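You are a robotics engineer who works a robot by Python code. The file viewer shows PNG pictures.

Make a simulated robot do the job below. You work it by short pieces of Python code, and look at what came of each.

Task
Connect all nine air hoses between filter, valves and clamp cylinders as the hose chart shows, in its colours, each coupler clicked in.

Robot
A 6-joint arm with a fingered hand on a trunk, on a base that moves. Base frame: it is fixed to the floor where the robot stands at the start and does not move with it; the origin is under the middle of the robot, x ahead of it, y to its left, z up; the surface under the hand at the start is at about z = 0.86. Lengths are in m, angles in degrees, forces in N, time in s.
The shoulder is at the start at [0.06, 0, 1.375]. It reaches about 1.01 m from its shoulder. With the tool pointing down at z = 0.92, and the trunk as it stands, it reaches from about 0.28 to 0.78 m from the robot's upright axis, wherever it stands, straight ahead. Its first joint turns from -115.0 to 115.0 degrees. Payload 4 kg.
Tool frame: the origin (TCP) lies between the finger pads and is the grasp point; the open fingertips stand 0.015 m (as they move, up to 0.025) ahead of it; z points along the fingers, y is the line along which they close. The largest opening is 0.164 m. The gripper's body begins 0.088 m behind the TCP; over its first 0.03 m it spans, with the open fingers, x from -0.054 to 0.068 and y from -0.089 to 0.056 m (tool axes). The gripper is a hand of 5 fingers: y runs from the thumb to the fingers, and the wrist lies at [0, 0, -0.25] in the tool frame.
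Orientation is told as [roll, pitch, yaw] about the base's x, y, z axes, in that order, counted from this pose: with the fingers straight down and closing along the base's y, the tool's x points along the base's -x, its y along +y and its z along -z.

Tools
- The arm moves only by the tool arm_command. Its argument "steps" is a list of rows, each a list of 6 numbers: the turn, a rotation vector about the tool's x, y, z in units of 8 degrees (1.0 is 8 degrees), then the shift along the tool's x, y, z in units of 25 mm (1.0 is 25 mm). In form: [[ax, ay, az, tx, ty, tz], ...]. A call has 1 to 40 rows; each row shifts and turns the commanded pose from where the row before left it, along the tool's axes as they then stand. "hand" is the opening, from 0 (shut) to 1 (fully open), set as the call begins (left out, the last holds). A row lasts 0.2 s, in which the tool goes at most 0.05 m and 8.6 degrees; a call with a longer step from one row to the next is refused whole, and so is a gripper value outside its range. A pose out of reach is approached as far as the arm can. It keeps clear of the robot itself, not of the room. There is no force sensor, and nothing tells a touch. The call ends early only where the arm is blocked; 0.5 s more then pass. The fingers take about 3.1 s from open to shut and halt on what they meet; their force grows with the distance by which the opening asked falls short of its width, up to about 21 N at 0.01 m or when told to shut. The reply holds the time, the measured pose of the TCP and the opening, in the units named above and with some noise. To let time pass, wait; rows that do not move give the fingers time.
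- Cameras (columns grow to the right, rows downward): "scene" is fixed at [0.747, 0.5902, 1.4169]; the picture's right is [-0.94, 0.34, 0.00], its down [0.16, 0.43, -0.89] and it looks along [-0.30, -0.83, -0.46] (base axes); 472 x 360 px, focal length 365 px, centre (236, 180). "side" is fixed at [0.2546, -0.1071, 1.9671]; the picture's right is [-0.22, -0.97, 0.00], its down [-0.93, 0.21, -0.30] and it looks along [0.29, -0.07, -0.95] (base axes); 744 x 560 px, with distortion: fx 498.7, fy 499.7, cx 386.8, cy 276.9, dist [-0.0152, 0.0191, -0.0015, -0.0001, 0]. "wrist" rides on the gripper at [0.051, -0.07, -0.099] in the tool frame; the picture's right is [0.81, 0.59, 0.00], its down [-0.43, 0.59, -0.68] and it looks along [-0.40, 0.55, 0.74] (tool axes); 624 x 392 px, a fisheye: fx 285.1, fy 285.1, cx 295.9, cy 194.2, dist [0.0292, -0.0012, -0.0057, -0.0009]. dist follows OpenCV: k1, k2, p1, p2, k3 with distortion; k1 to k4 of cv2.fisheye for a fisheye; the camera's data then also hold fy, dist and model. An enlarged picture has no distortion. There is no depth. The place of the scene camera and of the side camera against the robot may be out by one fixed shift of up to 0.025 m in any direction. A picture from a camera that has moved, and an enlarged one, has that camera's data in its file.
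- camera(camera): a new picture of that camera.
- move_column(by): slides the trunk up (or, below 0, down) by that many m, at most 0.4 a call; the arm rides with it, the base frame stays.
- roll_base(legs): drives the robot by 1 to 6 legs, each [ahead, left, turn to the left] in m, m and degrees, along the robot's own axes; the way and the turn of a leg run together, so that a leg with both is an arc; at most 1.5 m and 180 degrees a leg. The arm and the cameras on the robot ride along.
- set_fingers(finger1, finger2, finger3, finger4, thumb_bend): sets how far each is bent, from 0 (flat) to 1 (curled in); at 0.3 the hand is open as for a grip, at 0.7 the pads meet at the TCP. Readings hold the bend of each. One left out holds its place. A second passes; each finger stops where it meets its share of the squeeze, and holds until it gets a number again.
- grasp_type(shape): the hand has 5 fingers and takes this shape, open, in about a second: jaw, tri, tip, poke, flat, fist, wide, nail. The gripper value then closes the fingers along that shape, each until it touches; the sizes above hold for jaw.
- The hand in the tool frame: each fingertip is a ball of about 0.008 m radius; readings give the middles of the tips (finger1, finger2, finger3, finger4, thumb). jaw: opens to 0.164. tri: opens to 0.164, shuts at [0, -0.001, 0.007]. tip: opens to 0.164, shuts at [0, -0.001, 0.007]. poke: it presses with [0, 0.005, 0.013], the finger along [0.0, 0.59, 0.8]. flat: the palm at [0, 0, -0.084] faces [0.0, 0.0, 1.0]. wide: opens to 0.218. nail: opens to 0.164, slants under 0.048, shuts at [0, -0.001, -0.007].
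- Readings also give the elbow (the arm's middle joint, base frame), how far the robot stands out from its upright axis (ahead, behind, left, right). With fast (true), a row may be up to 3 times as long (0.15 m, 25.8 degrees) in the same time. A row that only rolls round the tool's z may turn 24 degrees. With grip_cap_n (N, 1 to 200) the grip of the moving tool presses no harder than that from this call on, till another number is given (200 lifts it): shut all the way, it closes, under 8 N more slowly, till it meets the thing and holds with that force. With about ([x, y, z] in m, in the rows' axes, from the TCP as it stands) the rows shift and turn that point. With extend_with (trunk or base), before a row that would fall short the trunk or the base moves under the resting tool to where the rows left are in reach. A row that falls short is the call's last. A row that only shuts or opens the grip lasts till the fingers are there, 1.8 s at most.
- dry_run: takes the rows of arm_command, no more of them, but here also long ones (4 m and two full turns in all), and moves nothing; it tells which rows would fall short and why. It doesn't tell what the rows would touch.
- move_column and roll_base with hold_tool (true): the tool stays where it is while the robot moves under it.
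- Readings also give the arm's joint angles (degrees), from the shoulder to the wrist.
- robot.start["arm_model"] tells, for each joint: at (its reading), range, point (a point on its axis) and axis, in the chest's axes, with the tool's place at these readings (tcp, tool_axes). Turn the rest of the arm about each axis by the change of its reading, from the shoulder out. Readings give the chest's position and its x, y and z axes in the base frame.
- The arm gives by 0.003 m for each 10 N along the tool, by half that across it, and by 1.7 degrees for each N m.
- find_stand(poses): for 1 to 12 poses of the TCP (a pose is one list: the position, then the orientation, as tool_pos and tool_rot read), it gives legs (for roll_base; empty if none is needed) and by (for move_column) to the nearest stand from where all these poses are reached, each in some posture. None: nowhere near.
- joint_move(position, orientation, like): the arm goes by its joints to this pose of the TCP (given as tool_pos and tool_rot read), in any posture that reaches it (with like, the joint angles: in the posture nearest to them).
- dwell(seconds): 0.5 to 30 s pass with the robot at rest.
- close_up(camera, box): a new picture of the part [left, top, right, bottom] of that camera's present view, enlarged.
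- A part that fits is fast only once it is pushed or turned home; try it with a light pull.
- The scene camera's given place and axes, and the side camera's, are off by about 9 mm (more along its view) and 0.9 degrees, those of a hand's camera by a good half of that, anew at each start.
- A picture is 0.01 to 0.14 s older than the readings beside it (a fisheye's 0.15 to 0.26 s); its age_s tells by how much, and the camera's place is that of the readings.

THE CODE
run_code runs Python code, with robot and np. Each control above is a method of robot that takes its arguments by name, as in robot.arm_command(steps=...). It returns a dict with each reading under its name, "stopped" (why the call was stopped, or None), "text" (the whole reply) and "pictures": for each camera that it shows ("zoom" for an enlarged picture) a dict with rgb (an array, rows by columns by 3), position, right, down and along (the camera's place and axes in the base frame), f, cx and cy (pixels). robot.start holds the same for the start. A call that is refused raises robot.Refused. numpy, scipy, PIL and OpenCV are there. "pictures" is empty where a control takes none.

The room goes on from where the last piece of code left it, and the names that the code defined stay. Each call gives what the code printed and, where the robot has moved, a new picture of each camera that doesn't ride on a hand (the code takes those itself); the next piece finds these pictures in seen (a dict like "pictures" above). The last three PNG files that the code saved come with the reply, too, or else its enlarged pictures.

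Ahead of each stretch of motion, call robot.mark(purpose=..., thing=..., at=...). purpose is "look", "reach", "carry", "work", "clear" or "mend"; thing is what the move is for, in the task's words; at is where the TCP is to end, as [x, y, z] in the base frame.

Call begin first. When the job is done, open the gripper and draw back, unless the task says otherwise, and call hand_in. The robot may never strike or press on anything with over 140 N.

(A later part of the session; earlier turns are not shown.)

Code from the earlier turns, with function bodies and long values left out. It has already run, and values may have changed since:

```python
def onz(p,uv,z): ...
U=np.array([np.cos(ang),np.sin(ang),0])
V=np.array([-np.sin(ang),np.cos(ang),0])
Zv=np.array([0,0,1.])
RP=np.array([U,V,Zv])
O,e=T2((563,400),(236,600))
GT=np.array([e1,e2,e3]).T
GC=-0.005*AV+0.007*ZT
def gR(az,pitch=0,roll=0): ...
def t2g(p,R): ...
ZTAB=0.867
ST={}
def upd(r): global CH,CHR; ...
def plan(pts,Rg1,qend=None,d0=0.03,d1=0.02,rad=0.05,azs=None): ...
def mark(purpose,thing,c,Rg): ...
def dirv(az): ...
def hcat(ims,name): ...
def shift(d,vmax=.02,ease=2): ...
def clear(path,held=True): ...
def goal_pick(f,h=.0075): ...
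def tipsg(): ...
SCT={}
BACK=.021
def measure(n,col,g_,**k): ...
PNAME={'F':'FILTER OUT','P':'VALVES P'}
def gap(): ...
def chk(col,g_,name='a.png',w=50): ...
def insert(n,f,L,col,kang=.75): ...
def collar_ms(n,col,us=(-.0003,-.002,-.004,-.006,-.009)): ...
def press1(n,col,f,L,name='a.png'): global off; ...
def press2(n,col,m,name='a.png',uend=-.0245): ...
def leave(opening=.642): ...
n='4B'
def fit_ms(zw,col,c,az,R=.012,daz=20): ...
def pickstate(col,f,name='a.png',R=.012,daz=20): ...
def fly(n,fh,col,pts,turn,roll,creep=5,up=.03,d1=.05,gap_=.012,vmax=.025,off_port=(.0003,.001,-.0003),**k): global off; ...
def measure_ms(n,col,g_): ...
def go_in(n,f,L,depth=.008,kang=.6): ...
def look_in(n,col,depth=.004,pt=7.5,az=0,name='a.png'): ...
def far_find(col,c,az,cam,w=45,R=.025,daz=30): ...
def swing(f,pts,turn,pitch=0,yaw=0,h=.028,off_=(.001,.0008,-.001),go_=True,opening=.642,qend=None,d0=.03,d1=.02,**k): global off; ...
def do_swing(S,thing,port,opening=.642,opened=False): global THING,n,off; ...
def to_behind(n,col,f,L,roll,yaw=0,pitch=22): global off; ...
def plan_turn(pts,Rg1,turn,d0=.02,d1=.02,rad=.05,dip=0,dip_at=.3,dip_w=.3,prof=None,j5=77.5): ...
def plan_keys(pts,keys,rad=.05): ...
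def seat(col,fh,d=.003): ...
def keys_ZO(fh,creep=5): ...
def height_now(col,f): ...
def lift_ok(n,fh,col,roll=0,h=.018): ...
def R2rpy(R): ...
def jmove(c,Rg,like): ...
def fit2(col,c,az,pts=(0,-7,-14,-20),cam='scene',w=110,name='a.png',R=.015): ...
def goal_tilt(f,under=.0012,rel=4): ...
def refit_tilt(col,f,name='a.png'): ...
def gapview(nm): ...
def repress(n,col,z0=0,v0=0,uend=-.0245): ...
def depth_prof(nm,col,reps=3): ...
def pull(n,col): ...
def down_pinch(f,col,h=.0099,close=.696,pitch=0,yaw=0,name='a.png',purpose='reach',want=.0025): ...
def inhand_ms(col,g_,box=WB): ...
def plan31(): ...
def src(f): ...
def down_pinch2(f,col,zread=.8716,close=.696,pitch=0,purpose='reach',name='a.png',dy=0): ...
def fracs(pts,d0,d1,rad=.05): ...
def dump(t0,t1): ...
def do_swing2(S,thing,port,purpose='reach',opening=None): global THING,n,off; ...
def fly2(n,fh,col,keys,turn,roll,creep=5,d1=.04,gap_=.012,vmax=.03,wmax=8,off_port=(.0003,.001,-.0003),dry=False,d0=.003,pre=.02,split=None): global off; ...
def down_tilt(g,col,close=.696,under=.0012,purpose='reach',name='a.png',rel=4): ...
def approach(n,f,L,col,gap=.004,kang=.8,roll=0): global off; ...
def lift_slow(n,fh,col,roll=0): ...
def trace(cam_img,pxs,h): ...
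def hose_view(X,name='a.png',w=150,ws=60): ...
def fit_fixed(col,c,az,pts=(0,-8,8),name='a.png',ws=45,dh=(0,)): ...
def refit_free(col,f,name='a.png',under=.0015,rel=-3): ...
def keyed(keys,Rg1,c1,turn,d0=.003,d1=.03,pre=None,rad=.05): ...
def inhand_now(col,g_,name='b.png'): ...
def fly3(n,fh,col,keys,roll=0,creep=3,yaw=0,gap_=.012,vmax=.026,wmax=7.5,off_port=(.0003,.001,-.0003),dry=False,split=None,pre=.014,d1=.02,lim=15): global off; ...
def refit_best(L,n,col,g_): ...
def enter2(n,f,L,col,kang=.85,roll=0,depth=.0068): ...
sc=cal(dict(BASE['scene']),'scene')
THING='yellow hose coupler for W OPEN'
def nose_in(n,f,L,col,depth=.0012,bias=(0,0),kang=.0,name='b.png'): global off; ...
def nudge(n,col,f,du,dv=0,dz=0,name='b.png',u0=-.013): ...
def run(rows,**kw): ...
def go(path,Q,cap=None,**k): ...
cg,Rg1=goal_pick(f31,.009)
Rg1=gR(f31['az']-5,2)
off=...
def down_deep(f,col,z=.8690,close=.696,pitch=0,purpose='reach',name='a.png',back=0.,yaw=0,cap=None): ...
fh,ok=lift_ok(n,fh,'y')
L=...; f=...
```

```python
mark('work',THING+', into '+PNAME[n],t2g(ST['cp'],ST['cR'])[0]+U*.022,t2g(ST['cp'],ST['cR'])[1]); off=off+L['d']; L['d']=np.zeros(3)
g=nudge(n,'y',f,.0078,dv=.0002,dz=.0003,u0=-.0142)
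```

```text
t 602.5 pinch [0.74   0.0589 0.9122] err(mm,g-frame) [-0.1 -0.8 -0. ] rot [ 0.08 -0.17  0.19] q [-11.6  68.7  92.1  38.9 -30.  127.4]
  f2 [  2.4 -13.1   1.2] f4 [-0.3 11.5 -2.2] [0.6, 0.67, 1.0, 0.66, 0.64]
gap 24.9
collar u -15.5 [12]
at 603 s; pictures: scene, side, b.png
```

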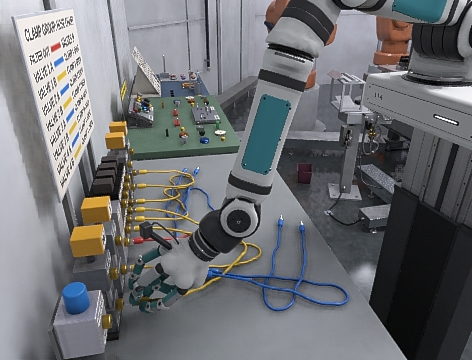

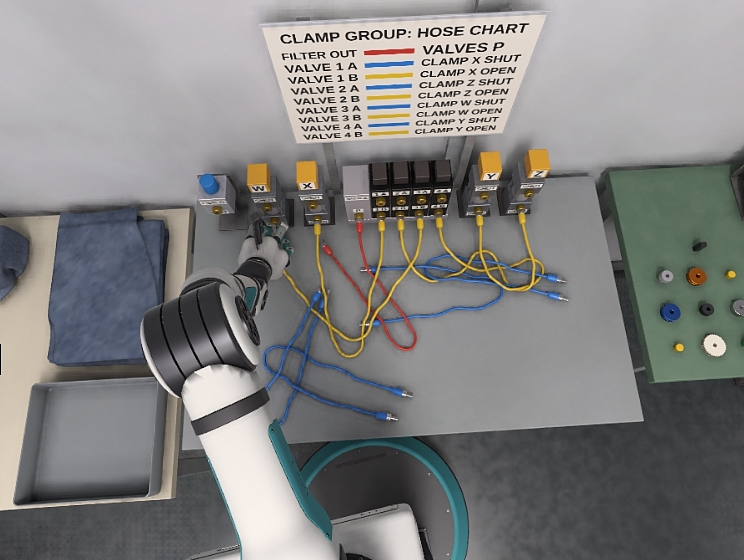

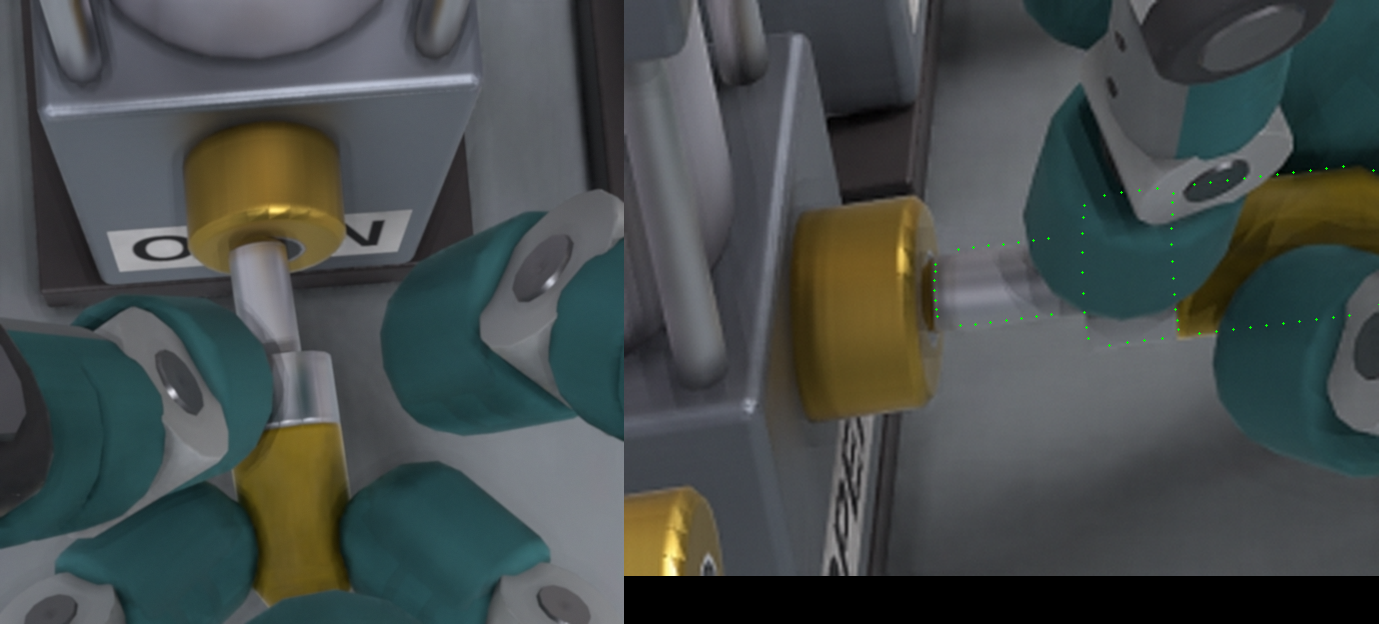

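```python
g=nudge(n,'y',f,.0006,dv=-.0008,dz=-.0019,u0=-.0142)
```

```text
t 603.4 pinch [0.7409 0.0585 0.9098] err(mm,g-frame) [ 0.2 -0.2 -0.5] rot [ 0.08 -0.17  0.19] q [-11.5  69.   91.9  38.7 -30.  127.6]
  f2 [  2.4 -13.1   1.2] f4 [ 0.5 12.3 -2.4] [0.6, 0.67, 1.0, 0.66, 0.64]
gap 25.6
collar u -15.7 [12]
at 603 s; pictures: scene, side, b.png
```

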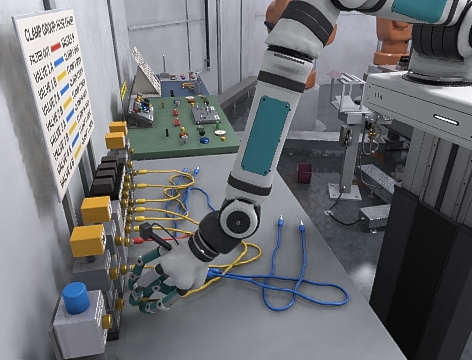

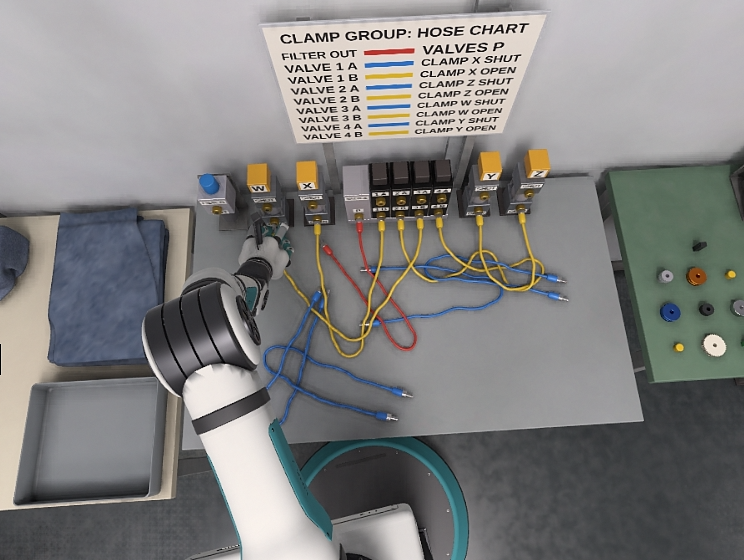

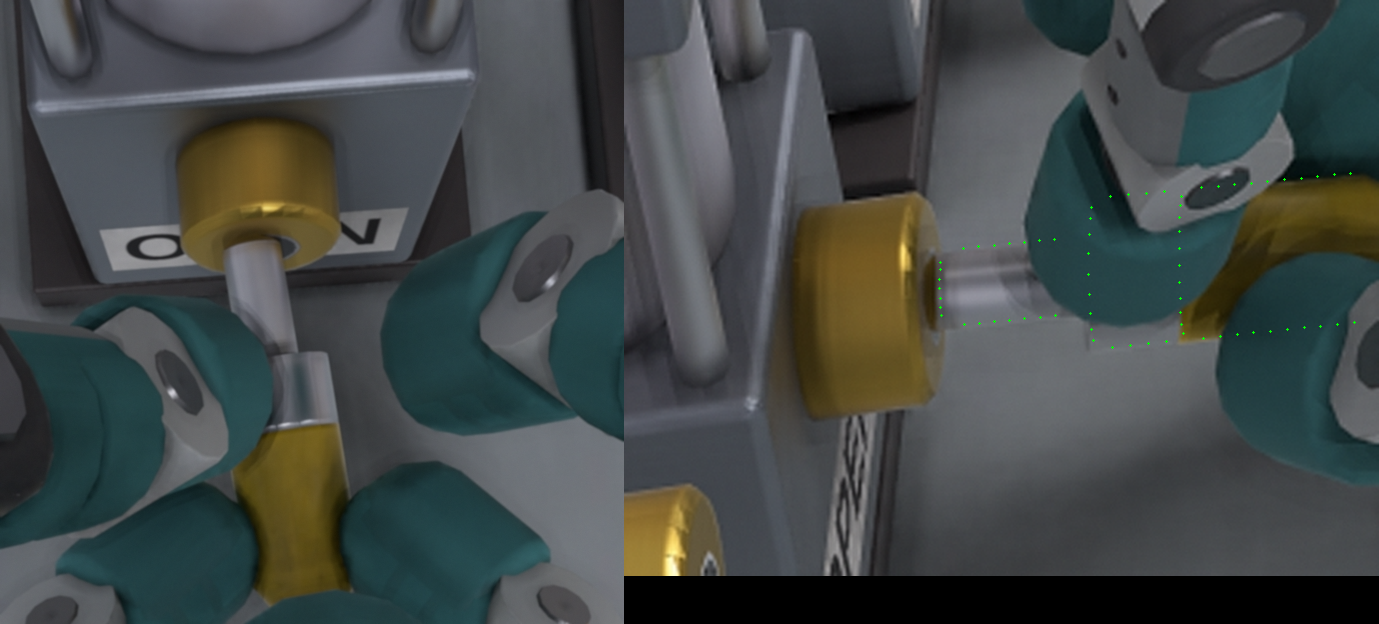

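```python
shift(-U*.0032,vmax=.002,ease=1); tipsg(); f,L=measure(n,'y',f['g']); f=refit_best(L,n,'y',f['g']); print(gap())
```

```text
t 604.2 pinch [0.74   0.0585 0.9109] err(mm,g-frame) [ 2.5 -0.2  0.6] rot [ 0.12 -0.25  0.13] q [-11.5  68.9  92.2  38.4 -30.3 127.9]
  f2 [  2.4 -13.1   1.2] f4 [ 1.2 11.6 -2.4] [0.6, 0.67, 1.0, 0.66, 0.64]
scene tie [-0.9 -0.2  0.1] 24 0.04
cam shift [ 1.4 -0.2  0.6] slide 2.5 | tip u,v,z [-0.9  0.5  1.1] yaw 3.3 pitch 4.9 sd [0.06 0.06 0.11 0.35 0.47 0.92] [32, 22] 0.98 | in hand [24.4  3.3 -1.4] 7.9 6.8
cam shift [ 1.4 -0.2  0.6] slide 2.0 | tip u,v,z [-0.8  0.7  1.2] yaw 4.7 pitch 6.2 sd [0.06 0.07 0.11 0.43 0.5  0.83] [33, 24] 1.0 | in hand [24.5  3.1 -1.6] 9.3 8.1
24.916059078433733
at 604 s; pictures: scene, side, a.png
```

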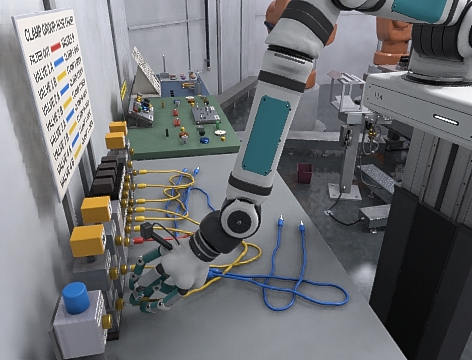

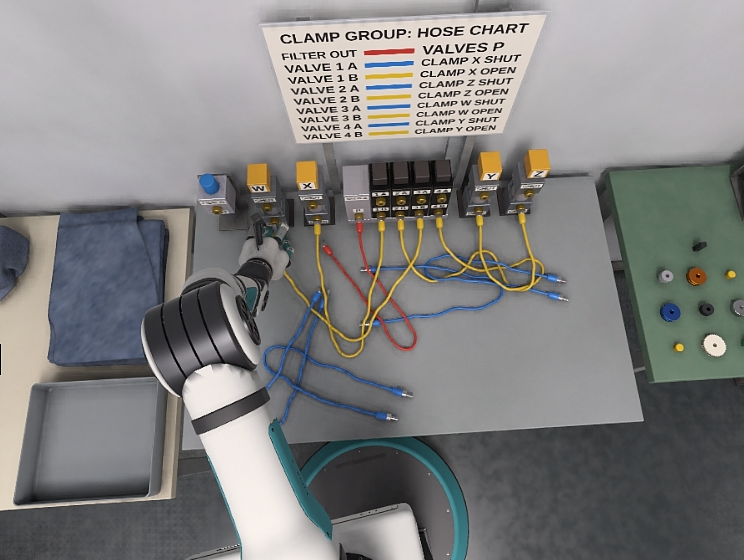

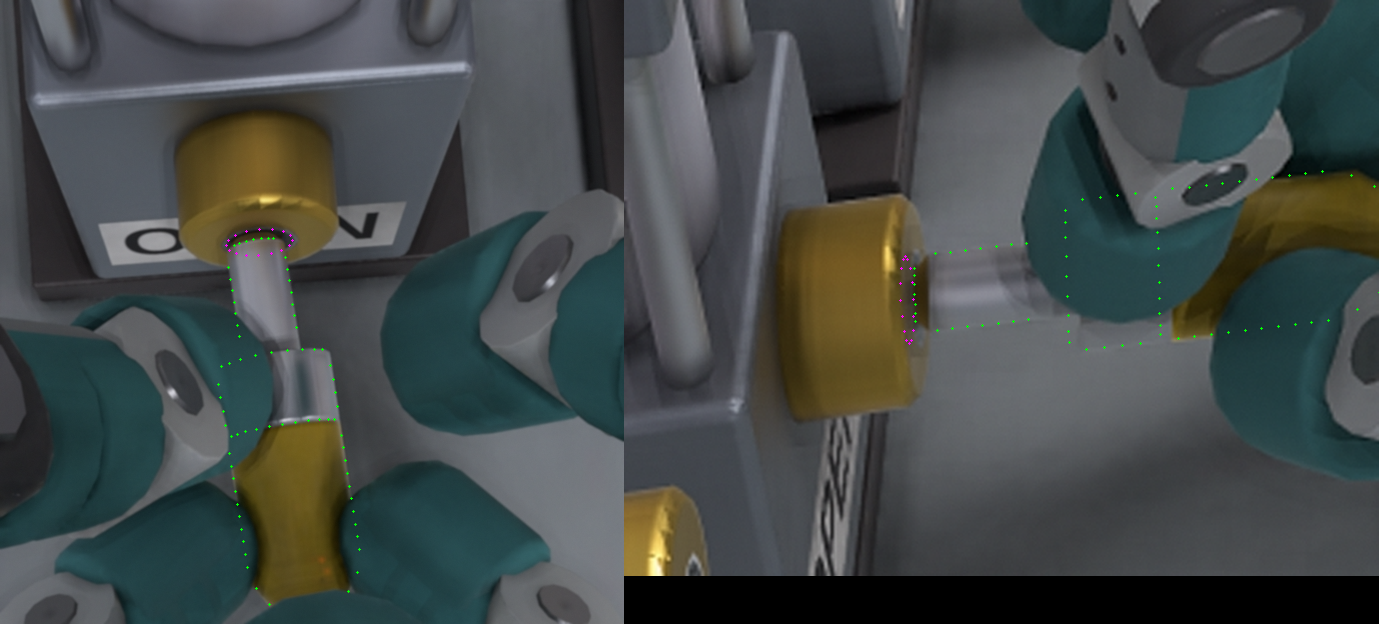

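```python
SCT['WO']=RP.T@np.array([.0002,0,.0002]); off=off+L['d']*.5; L['d']=np.zeros(3)
g=nudge(n,'y',f,.0042,dv=-.0002,dz=-.0012,u0=-.013)
```

```text
t 605.2 pinch [0.7415 0.0584 0.9078] err(mm,g-frame) [-0.2 -0.  -1.3] rot [ 0.08 -0.17  0.19] q [-11.5  69.3  91.4  38.8 -29.9 127.4]
  f2 [  2.4 -13.1   1.2] f4 [ 1.2 11.6 -2.4] [0.6, 0.67, 1.0, 0.66, 0.64]
gap 24.9
collar u -13.2 [11]
at 605 s; pictures: scene, side, b.png
```

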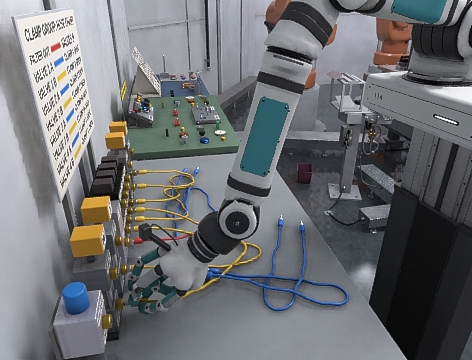

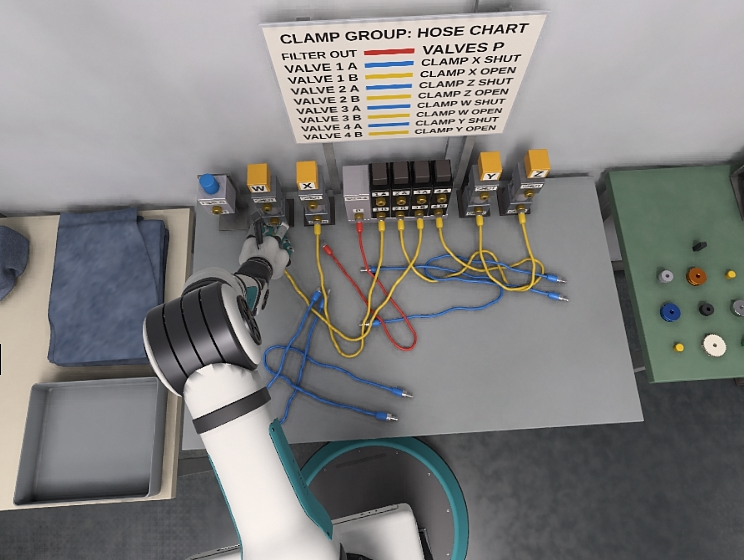

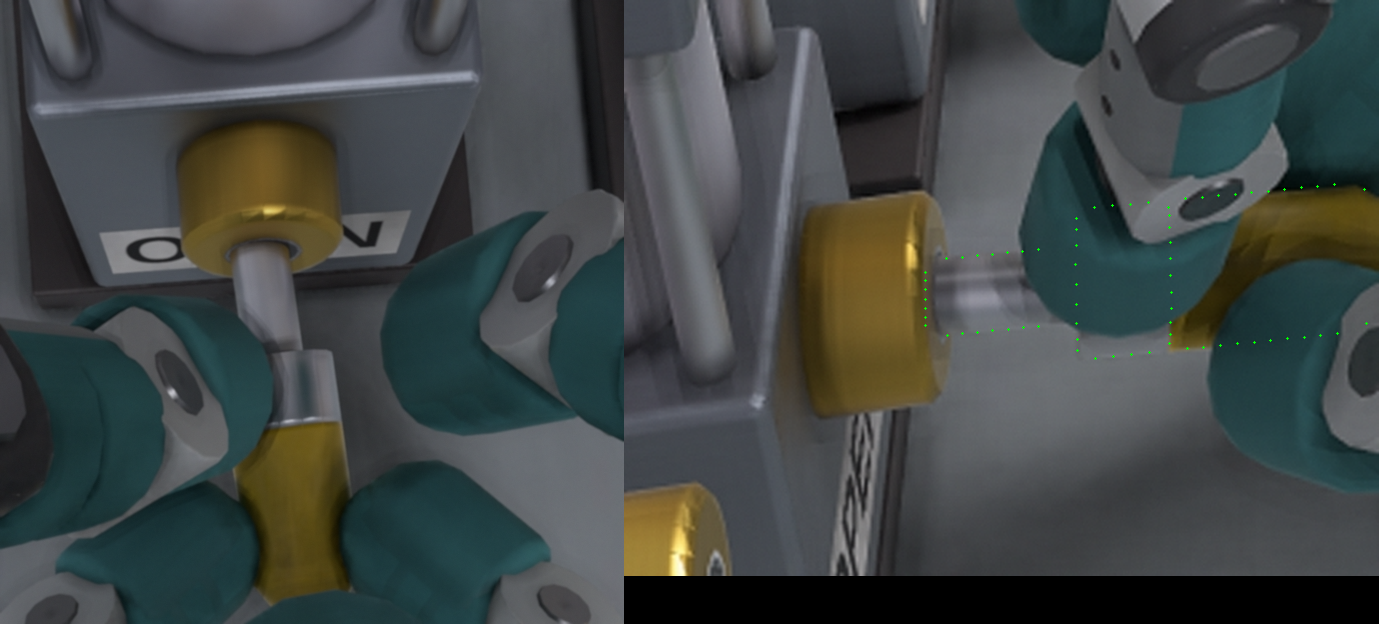

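```python
g=nudge(n,'y',f,.002,dv=.0008,dz=.0016,u0=-.0115)
```

```text
t 607.1 pinch [0.7447 0.0587 0.9103] err(mm,g-frame) [ 1.   0.1 -0.4] rot [-0.05 -0.13  0.04] q [-11.4  69.2  91.2  39.1 -29.6 127. ]
  f2 [  1.5 -12.2   0.6] f4 [ 0.3 11.  -2. ] [0.6, 0.67, 1.0, 0.67, 0.64]
gap 23.4
collar u -11.8 [15]
at 607 s; pictures: scene, side, b.png
```

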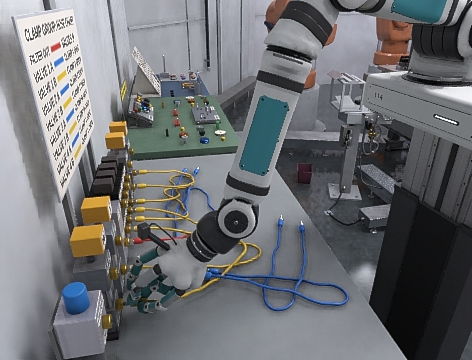

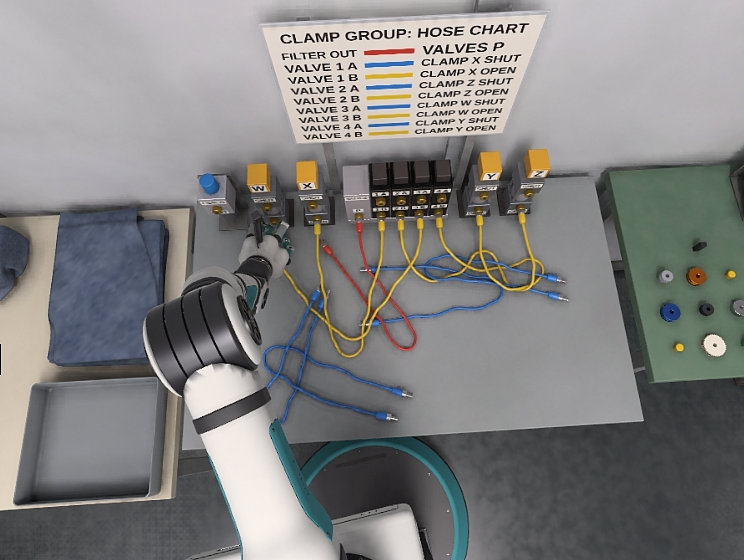

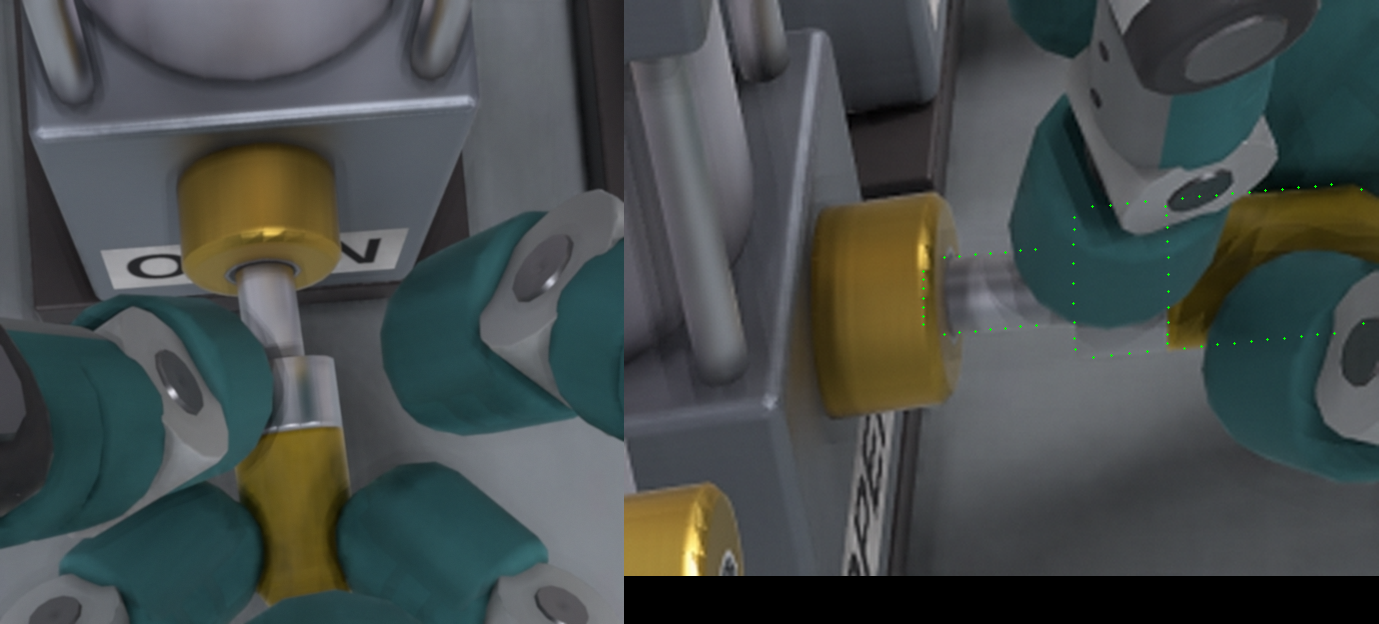

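```python
f,L=to_behind(n,'y',f,L,0,yaw=3); print(f['good'])
```

```text
q min [-12.  69.  92.  19. -65. 127.] max [-11.  80.  95.  39. -30. 142.] end [-12.  80.  94.  19. -65. 142.] ok True
t 610.7 pinch [0.727  0.0627 0.9025] err(mm,g-frame) [1.9 0.  0.5] rot [-0.03  0.04  0.15] q [-11.7  80.2  93.7  19.  -64.2 141.9]
   tips mid (reading) [-53.9   0.8  -7.7] f2 [-53.1 -20.3  -8.2] f4 [-54.7  21.8  -7.1]
cam shift [0.4 0.1 0.5] collar [-12.2  -1.3  -2.3] rear [-43.6  -5.   -9. ] yaw 6.8 pitch 11.9 [36, 37] 0.94 miss 0.3
True
at 611 s; pictures: scene, side, b.png
```

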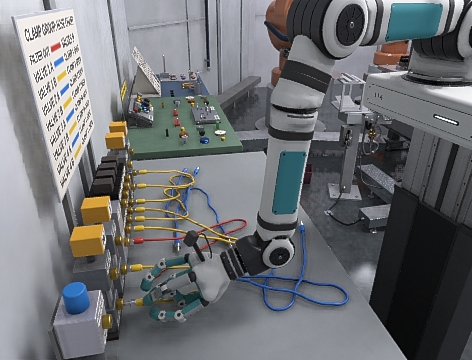

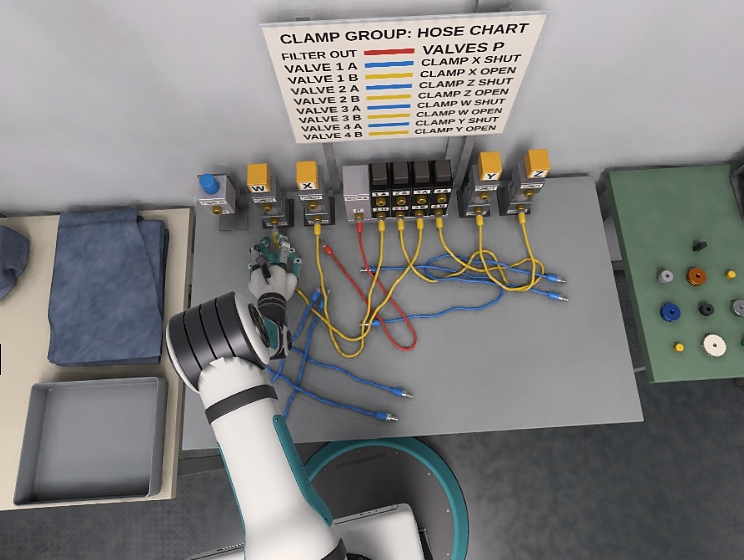

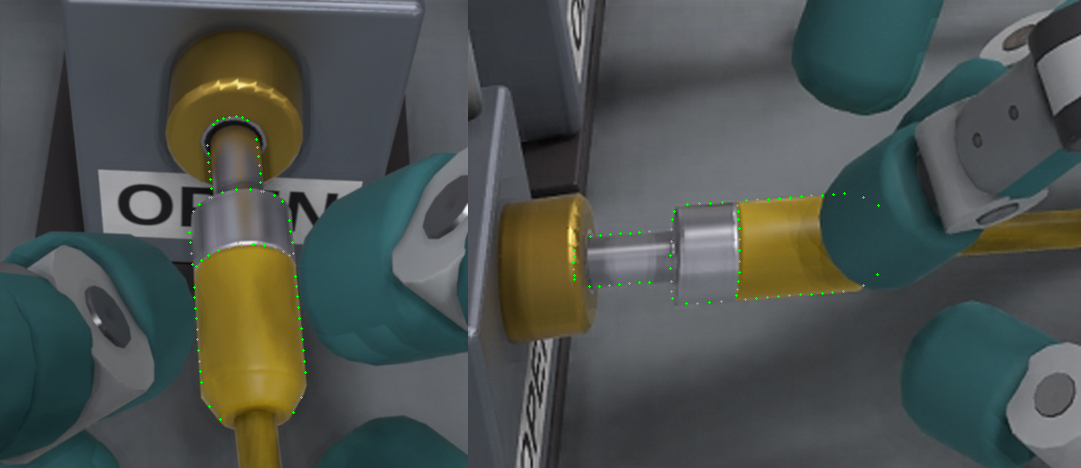

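```python
m,u,g=press1(n,'y',f,L)
```

```text
correction [ 0.5 -6.2 -4.3]
t 611.7 pinch [0.7269 0.0558 0.896 ] err(mm,g-frame) [ 1.6 -0.6 -1.8] rot [-0.07  0.13  0.11] q [-10.9  80.9  93.2  18.1 -64.4 142.1]
   tips mid (reading) [-51.6  -5.4 -10. ] f2 [-51.  -13.1 -10.1] f4 [-52.2   2.3 -10. ]
t 615.3 pinch [0.7492 0.0587 0.9093] err(mm,g-frame) [ 1.7  0.2 -0.7] rot [-0.03  0.04  0.15] q [-10.6  79.7  91.1  18.4 -61.2 140.9]
  f2 [ 2.6 -8.1  2. ] f4 [1.3 8.2 2.4] [0.6, 0.7, 1.0, 0.7, 0.64]
   tips mid (reading) [-29.5   0.7   3.3] f2 [-28.4  -7.4   3.4] f4 [-30.6   8.8   3.2]
   collar u -0.3 pitch 0.0 [0] give [1.8 0.3 0. ]
at 615 s; pictures: scene, side, a.png
```

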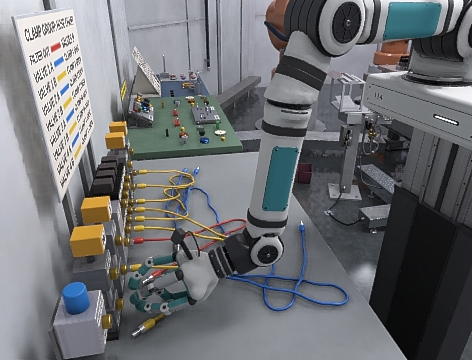

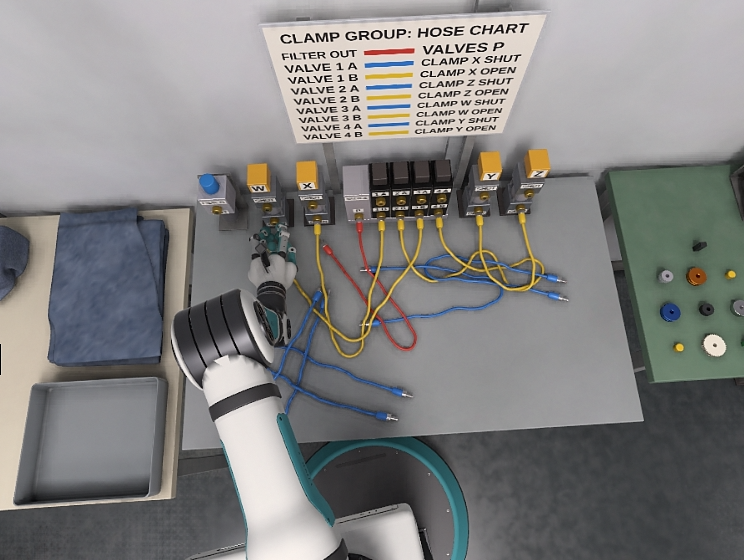

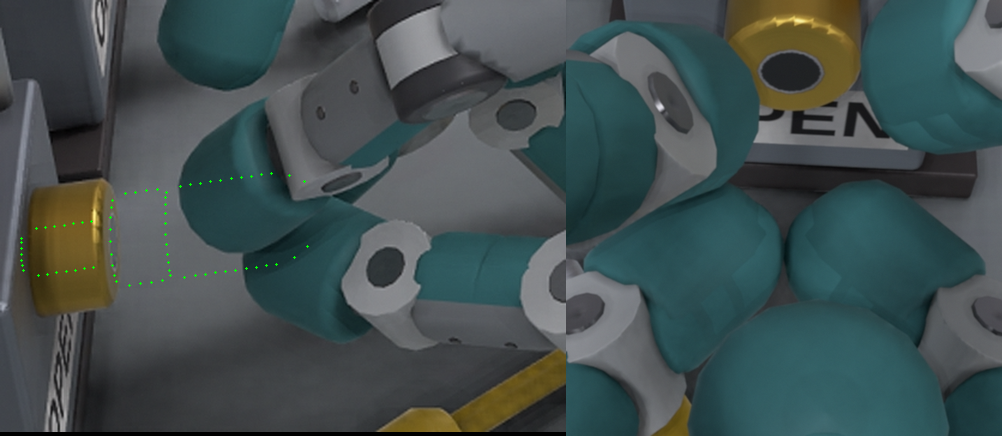

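```python
c=onz(sc,[(141,327)],ZTAB+.0073)[0]; f31,im=far_find('y',c,22,'scene'); hcat([im],'c.png')
cg,Rg1=goal_pick(f31,.009); cc,Rg=t2g(ST['cp'],ST['cR']); o=np.array([.0003,.001,0]); Rg1=gR(f31['az']-4,2)
path,Q=plan_turn([cc-U*.02+V*.005+Zv*.002,cg-o+Zv*.024],Rg1,+1,d0=.008,d1=.003,rad=.02); clear(path,False)
if (RP@(f31['c']-O))[0]<-.02:
    mark('mend',THING,cg,Rg1); upd(robot.set_fingers(finger2=.65,finger4=.65)); r=go(path,Q,vmax=.012,wmax=7); off=o.copy(); tipsg()
    f=pickstate('y',f31,R=.008)
```

```text
y collar uv [-0.0257  0.133 ] az 24.6 [54] 1.0
turn 27 length 0.04 dip 0.0
max u (mm) [-11. -14. -18. -19. -20. -18. -16. -13. -10.  -7.  -5.] worst -5
min h (mm) [31. 31. 31. 34. 38. 36. 33. 31. 28. 26. 23.] worst 23
nose pitch [22, 22, 22, 20, 18, 14, 11, 8, 5, 2, 2]
t 618.5 pinch [0.74   0.0803 0.8945] err(mm,g-frame) [0.1 0.1 0.4] rot [-0.03 -0.05 -0.2 ] q [ -1.4  72.4  91.6 -25.6 -35.2 153. ]
  f2 [ -0.9 -16.3   0.2] f4 [-0.  17.4 -0.9] [0.6, 0.65, 1.0, 0.65, 0.64]
y collar uv [-0.0262  0.1329] az 24.8 [50] 0.87
pinch goal in hand frame [ -1.3   0.  -25. ] daz 4.3 | hand higher than thought: camera -3.8 reading 0.4
at 618 s; pictures: scene, side, c.png, a.png
```

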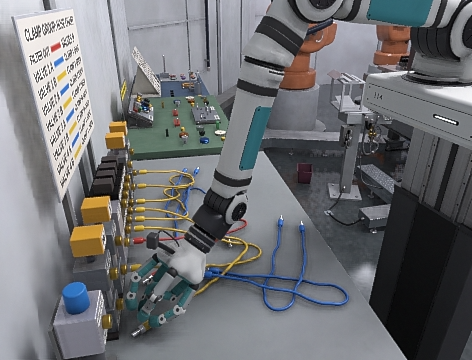

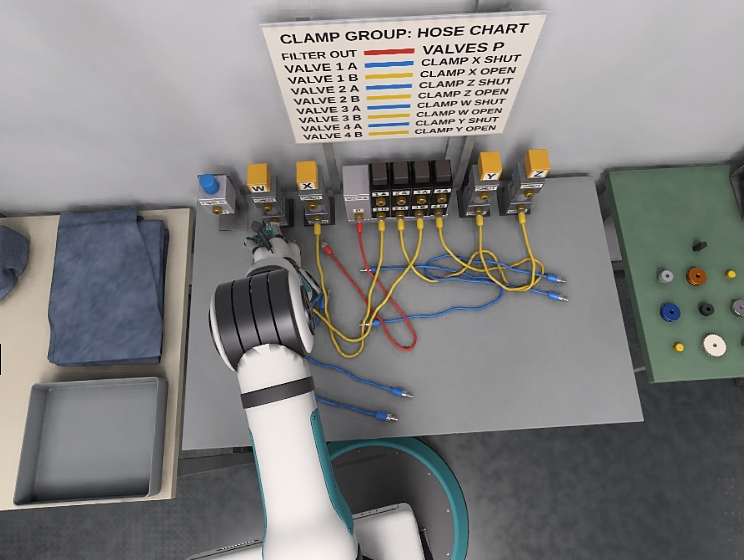

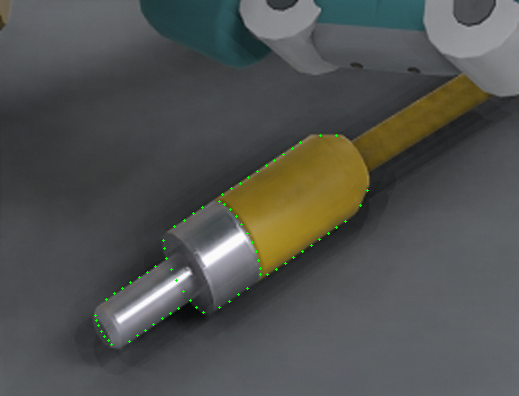

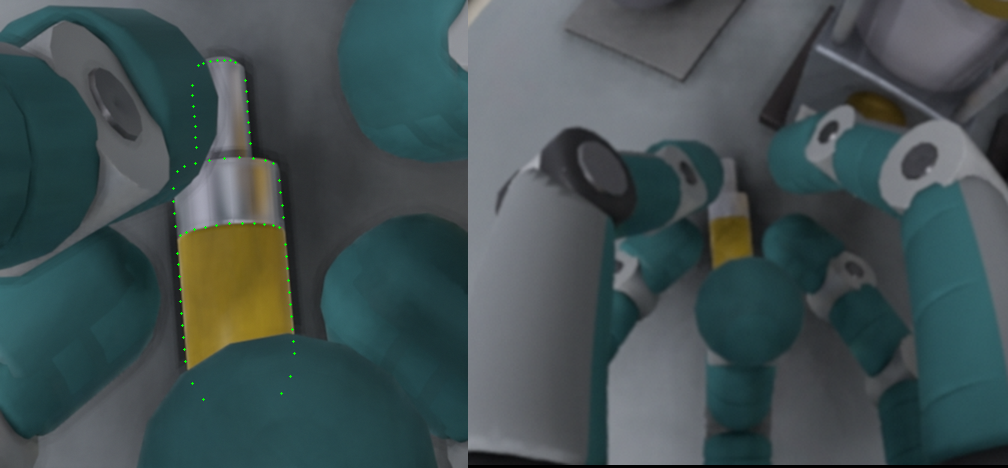

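```python
from PIL import Image
a=robot.camera(camera='side')['pictures']['side']['rgb']; b=robot.camera(camera='scene')['pictures']['scene']['rgb']; w=robot.camera(camera='wrist')['pictures']['wrist']['rgb']
Image.fromarray(a).resize((1488,1120),Image.LANCZOS).save('a.png'); Image.fromarray(b).resize((1416,1080),Image.LANCZOS).save('b.png'); Image.fromarray(w).resize((1248,784),Image.LANCZOS).save('c.png')
```

```text
at 618 s; pictures: a.png, b.png, c.png
```

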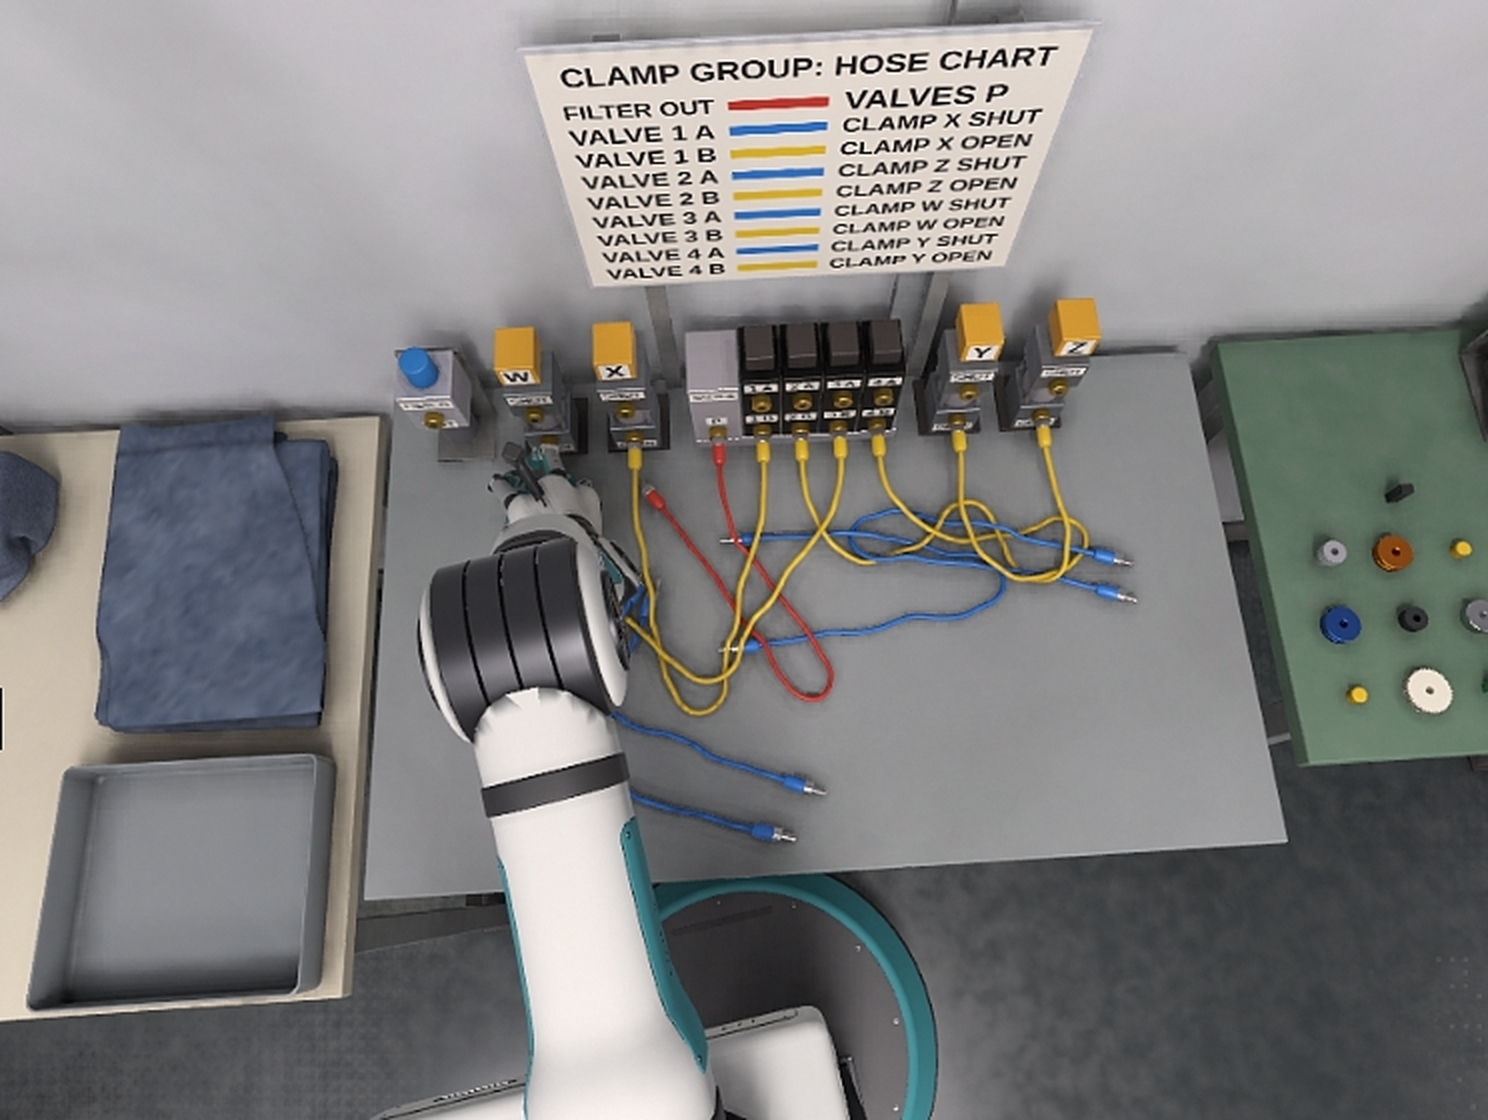

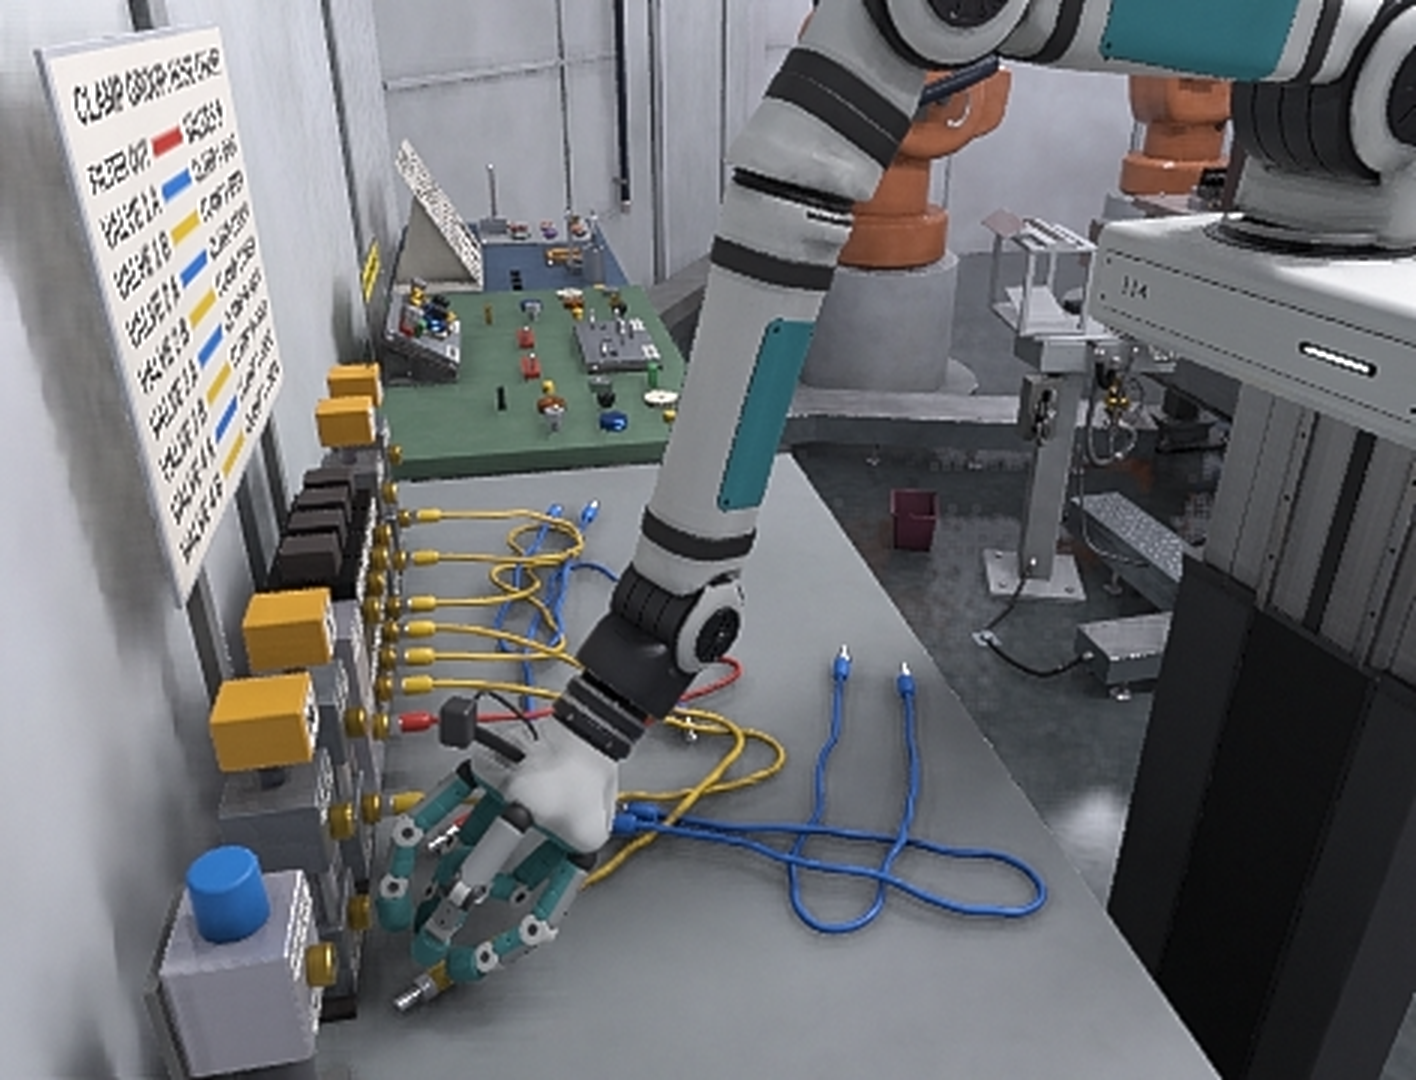

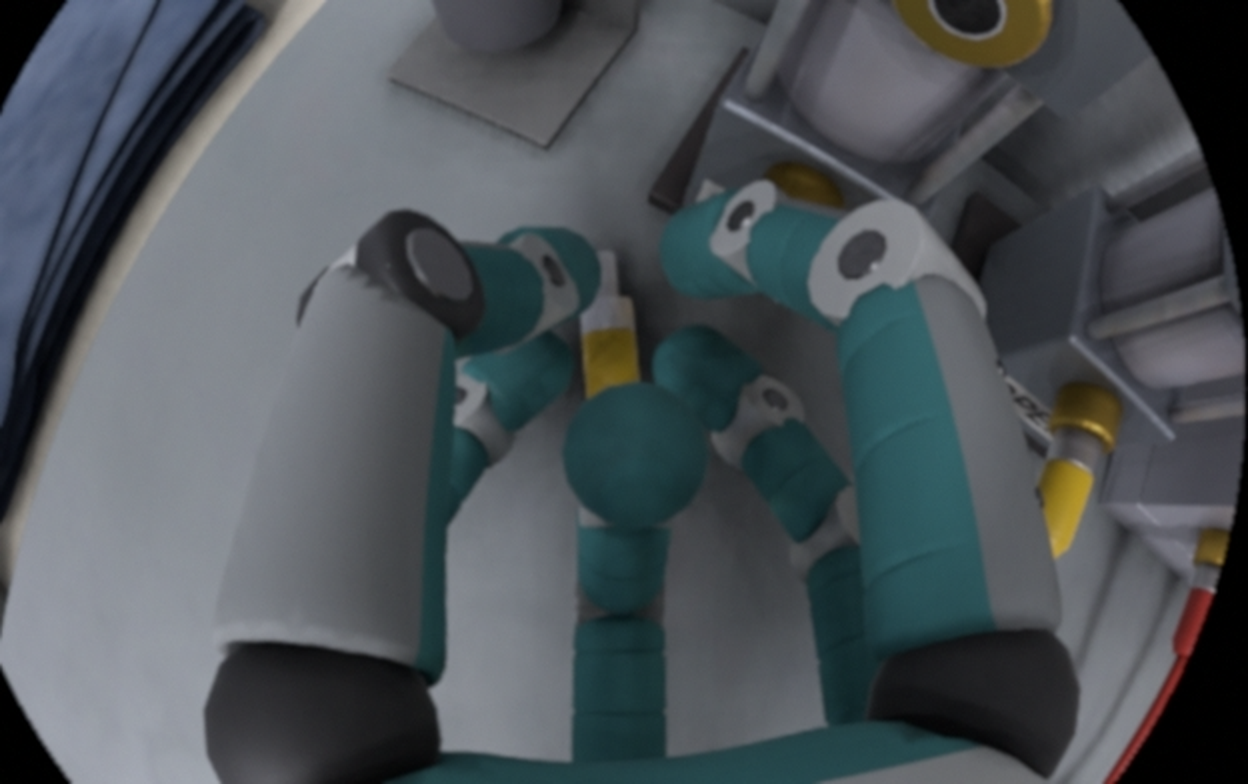

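```python
print(n,THING,f['c'],f['az'])
fh=down_deep(f,'y',z=.8690,yaw=-4,pitch=2,purpose='mend',close=.696)
print('gap %.1f'%gap(),fh['c'],fh['az'],fh['pt'],fh['n'])
```

```text
WO yellow hose coupler for W OPEN [0.7589 0.0899 0.8683] 24.846640547131067
t 619.8 pinch [0.7403 0.08   0.8688] err(mm,g-frame) [ 0.7 -0.4 -0.1] rot [-0.06  0.03 -0.1 ] q [ -1.2  76.2  88.2 -26.2 -35.7 152.9]
  pinch over axis -0.6 [-0.6 -0.6] [52] goal in hand [-1.5 -0.1] open tips z [ 0.2 -0.2]
  tips pushed up by [0.  0.8]
  f2 [ -0.9 -16.3   0.2] f4 [-0.3 17.5 -0.2] [0.6, 0.66, 1.0, 0.65, 0.64]
in hand: collar [22.2  4.2 -1.3] yaw 4.3 pitch -0.7 [37] 0.98 | tips 20.6 behind collar, 1.5 above axis, gap 26.7
  f2 [  1.3 -10.2   0.2] f4 [ 1.9 16.5  0.8] [0.6, 0.68, 1.0, 0.65, 0.64]
gap 26.7 [ 0.0222  0.0042 -0.0013] 4.330663185983849 -0.6887438032089541 [37]
at 621 s; pictures: scene, side, a.png
```

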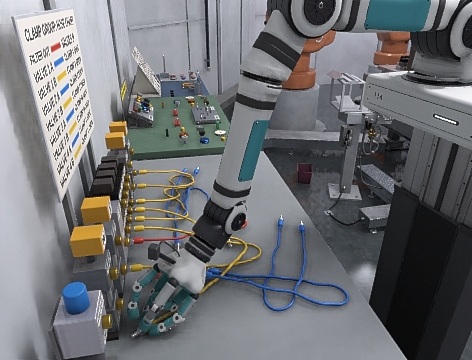

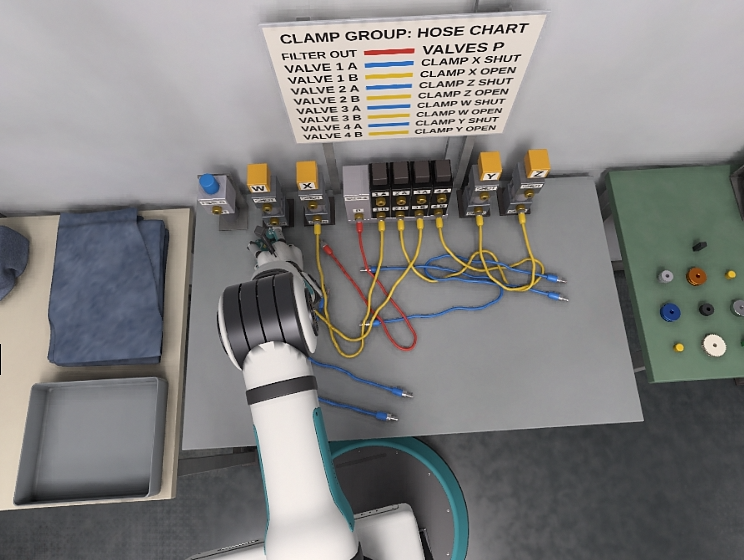

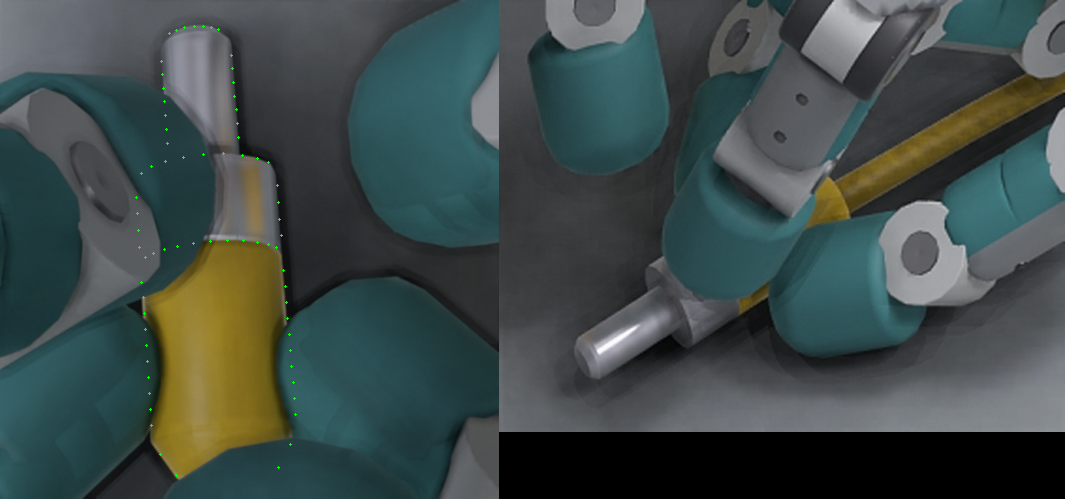

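```python
fh,ok=lift_ok(n,fh,'y'); print(ok,'gap %.1f'%gap())
keys=[(-.065,.165,.04,25,0),(-.075,.195,.045,5,0),(-.07,.15,.05,-22,0),(-.06,.108,.05,-18,0)]
if ok: fly3(n,fh,'y',keys,gap_=.008,off_port=(.0003,0,-.0003),dry=True)
print(RP@(t2g(ST['cp'],ST['cR'])[0]-O))
```

```text
t 622.2 pinch [0.74   0.0797 0.8857] err(mm,g-frame) [ 0.3 -0.6 -1.2] rot [-0.05  0.03  0.1 ] q [ -1.1  73.5  90.6 -26.5 -35.3 153.2]
in hand: collar [21.3  3.2 -3.8] yaw -2.6 pitch 0.7 [40] 0.98 | tips 20.7 behind collar, 2.7 above axis, gap 26.7
  f2 [ 0.1 -9.2 -1.3] f4 [ 1.1 17.5 -1.5] [0.6, 0.68, 1.0, 0.64, 0.64]
True gap 26.7
q min [-21.  66.  91. -30. -36. 122.] max [ -1.  73.  97.  60. -27. 155.] end [ -9.  67.  95.  24. -27. 134.] ok True
max u (mm) [ -6. -11. -18. -25. -33. -33. -31. -28. -23. -19.  -4.] worst -4
min h (mm) [16. 21. 25. 30. 33. 38. 39. 40. 40. 41. 43.] worst 16
nose pitch [2, 1, 0, 0, 0, 0, 0, 0, 0, -4, -4]
rows 15
[[ -5  70  93 -27 -33 154]
 [-16  69  95  15 -33 139]
 [-21  70  91  60 -36 122]
 [-15  69  95  44 -35 129]]
[-0.0436  0.12   -0.0967]
at 622 s; pictures: scene, side, b.png
```

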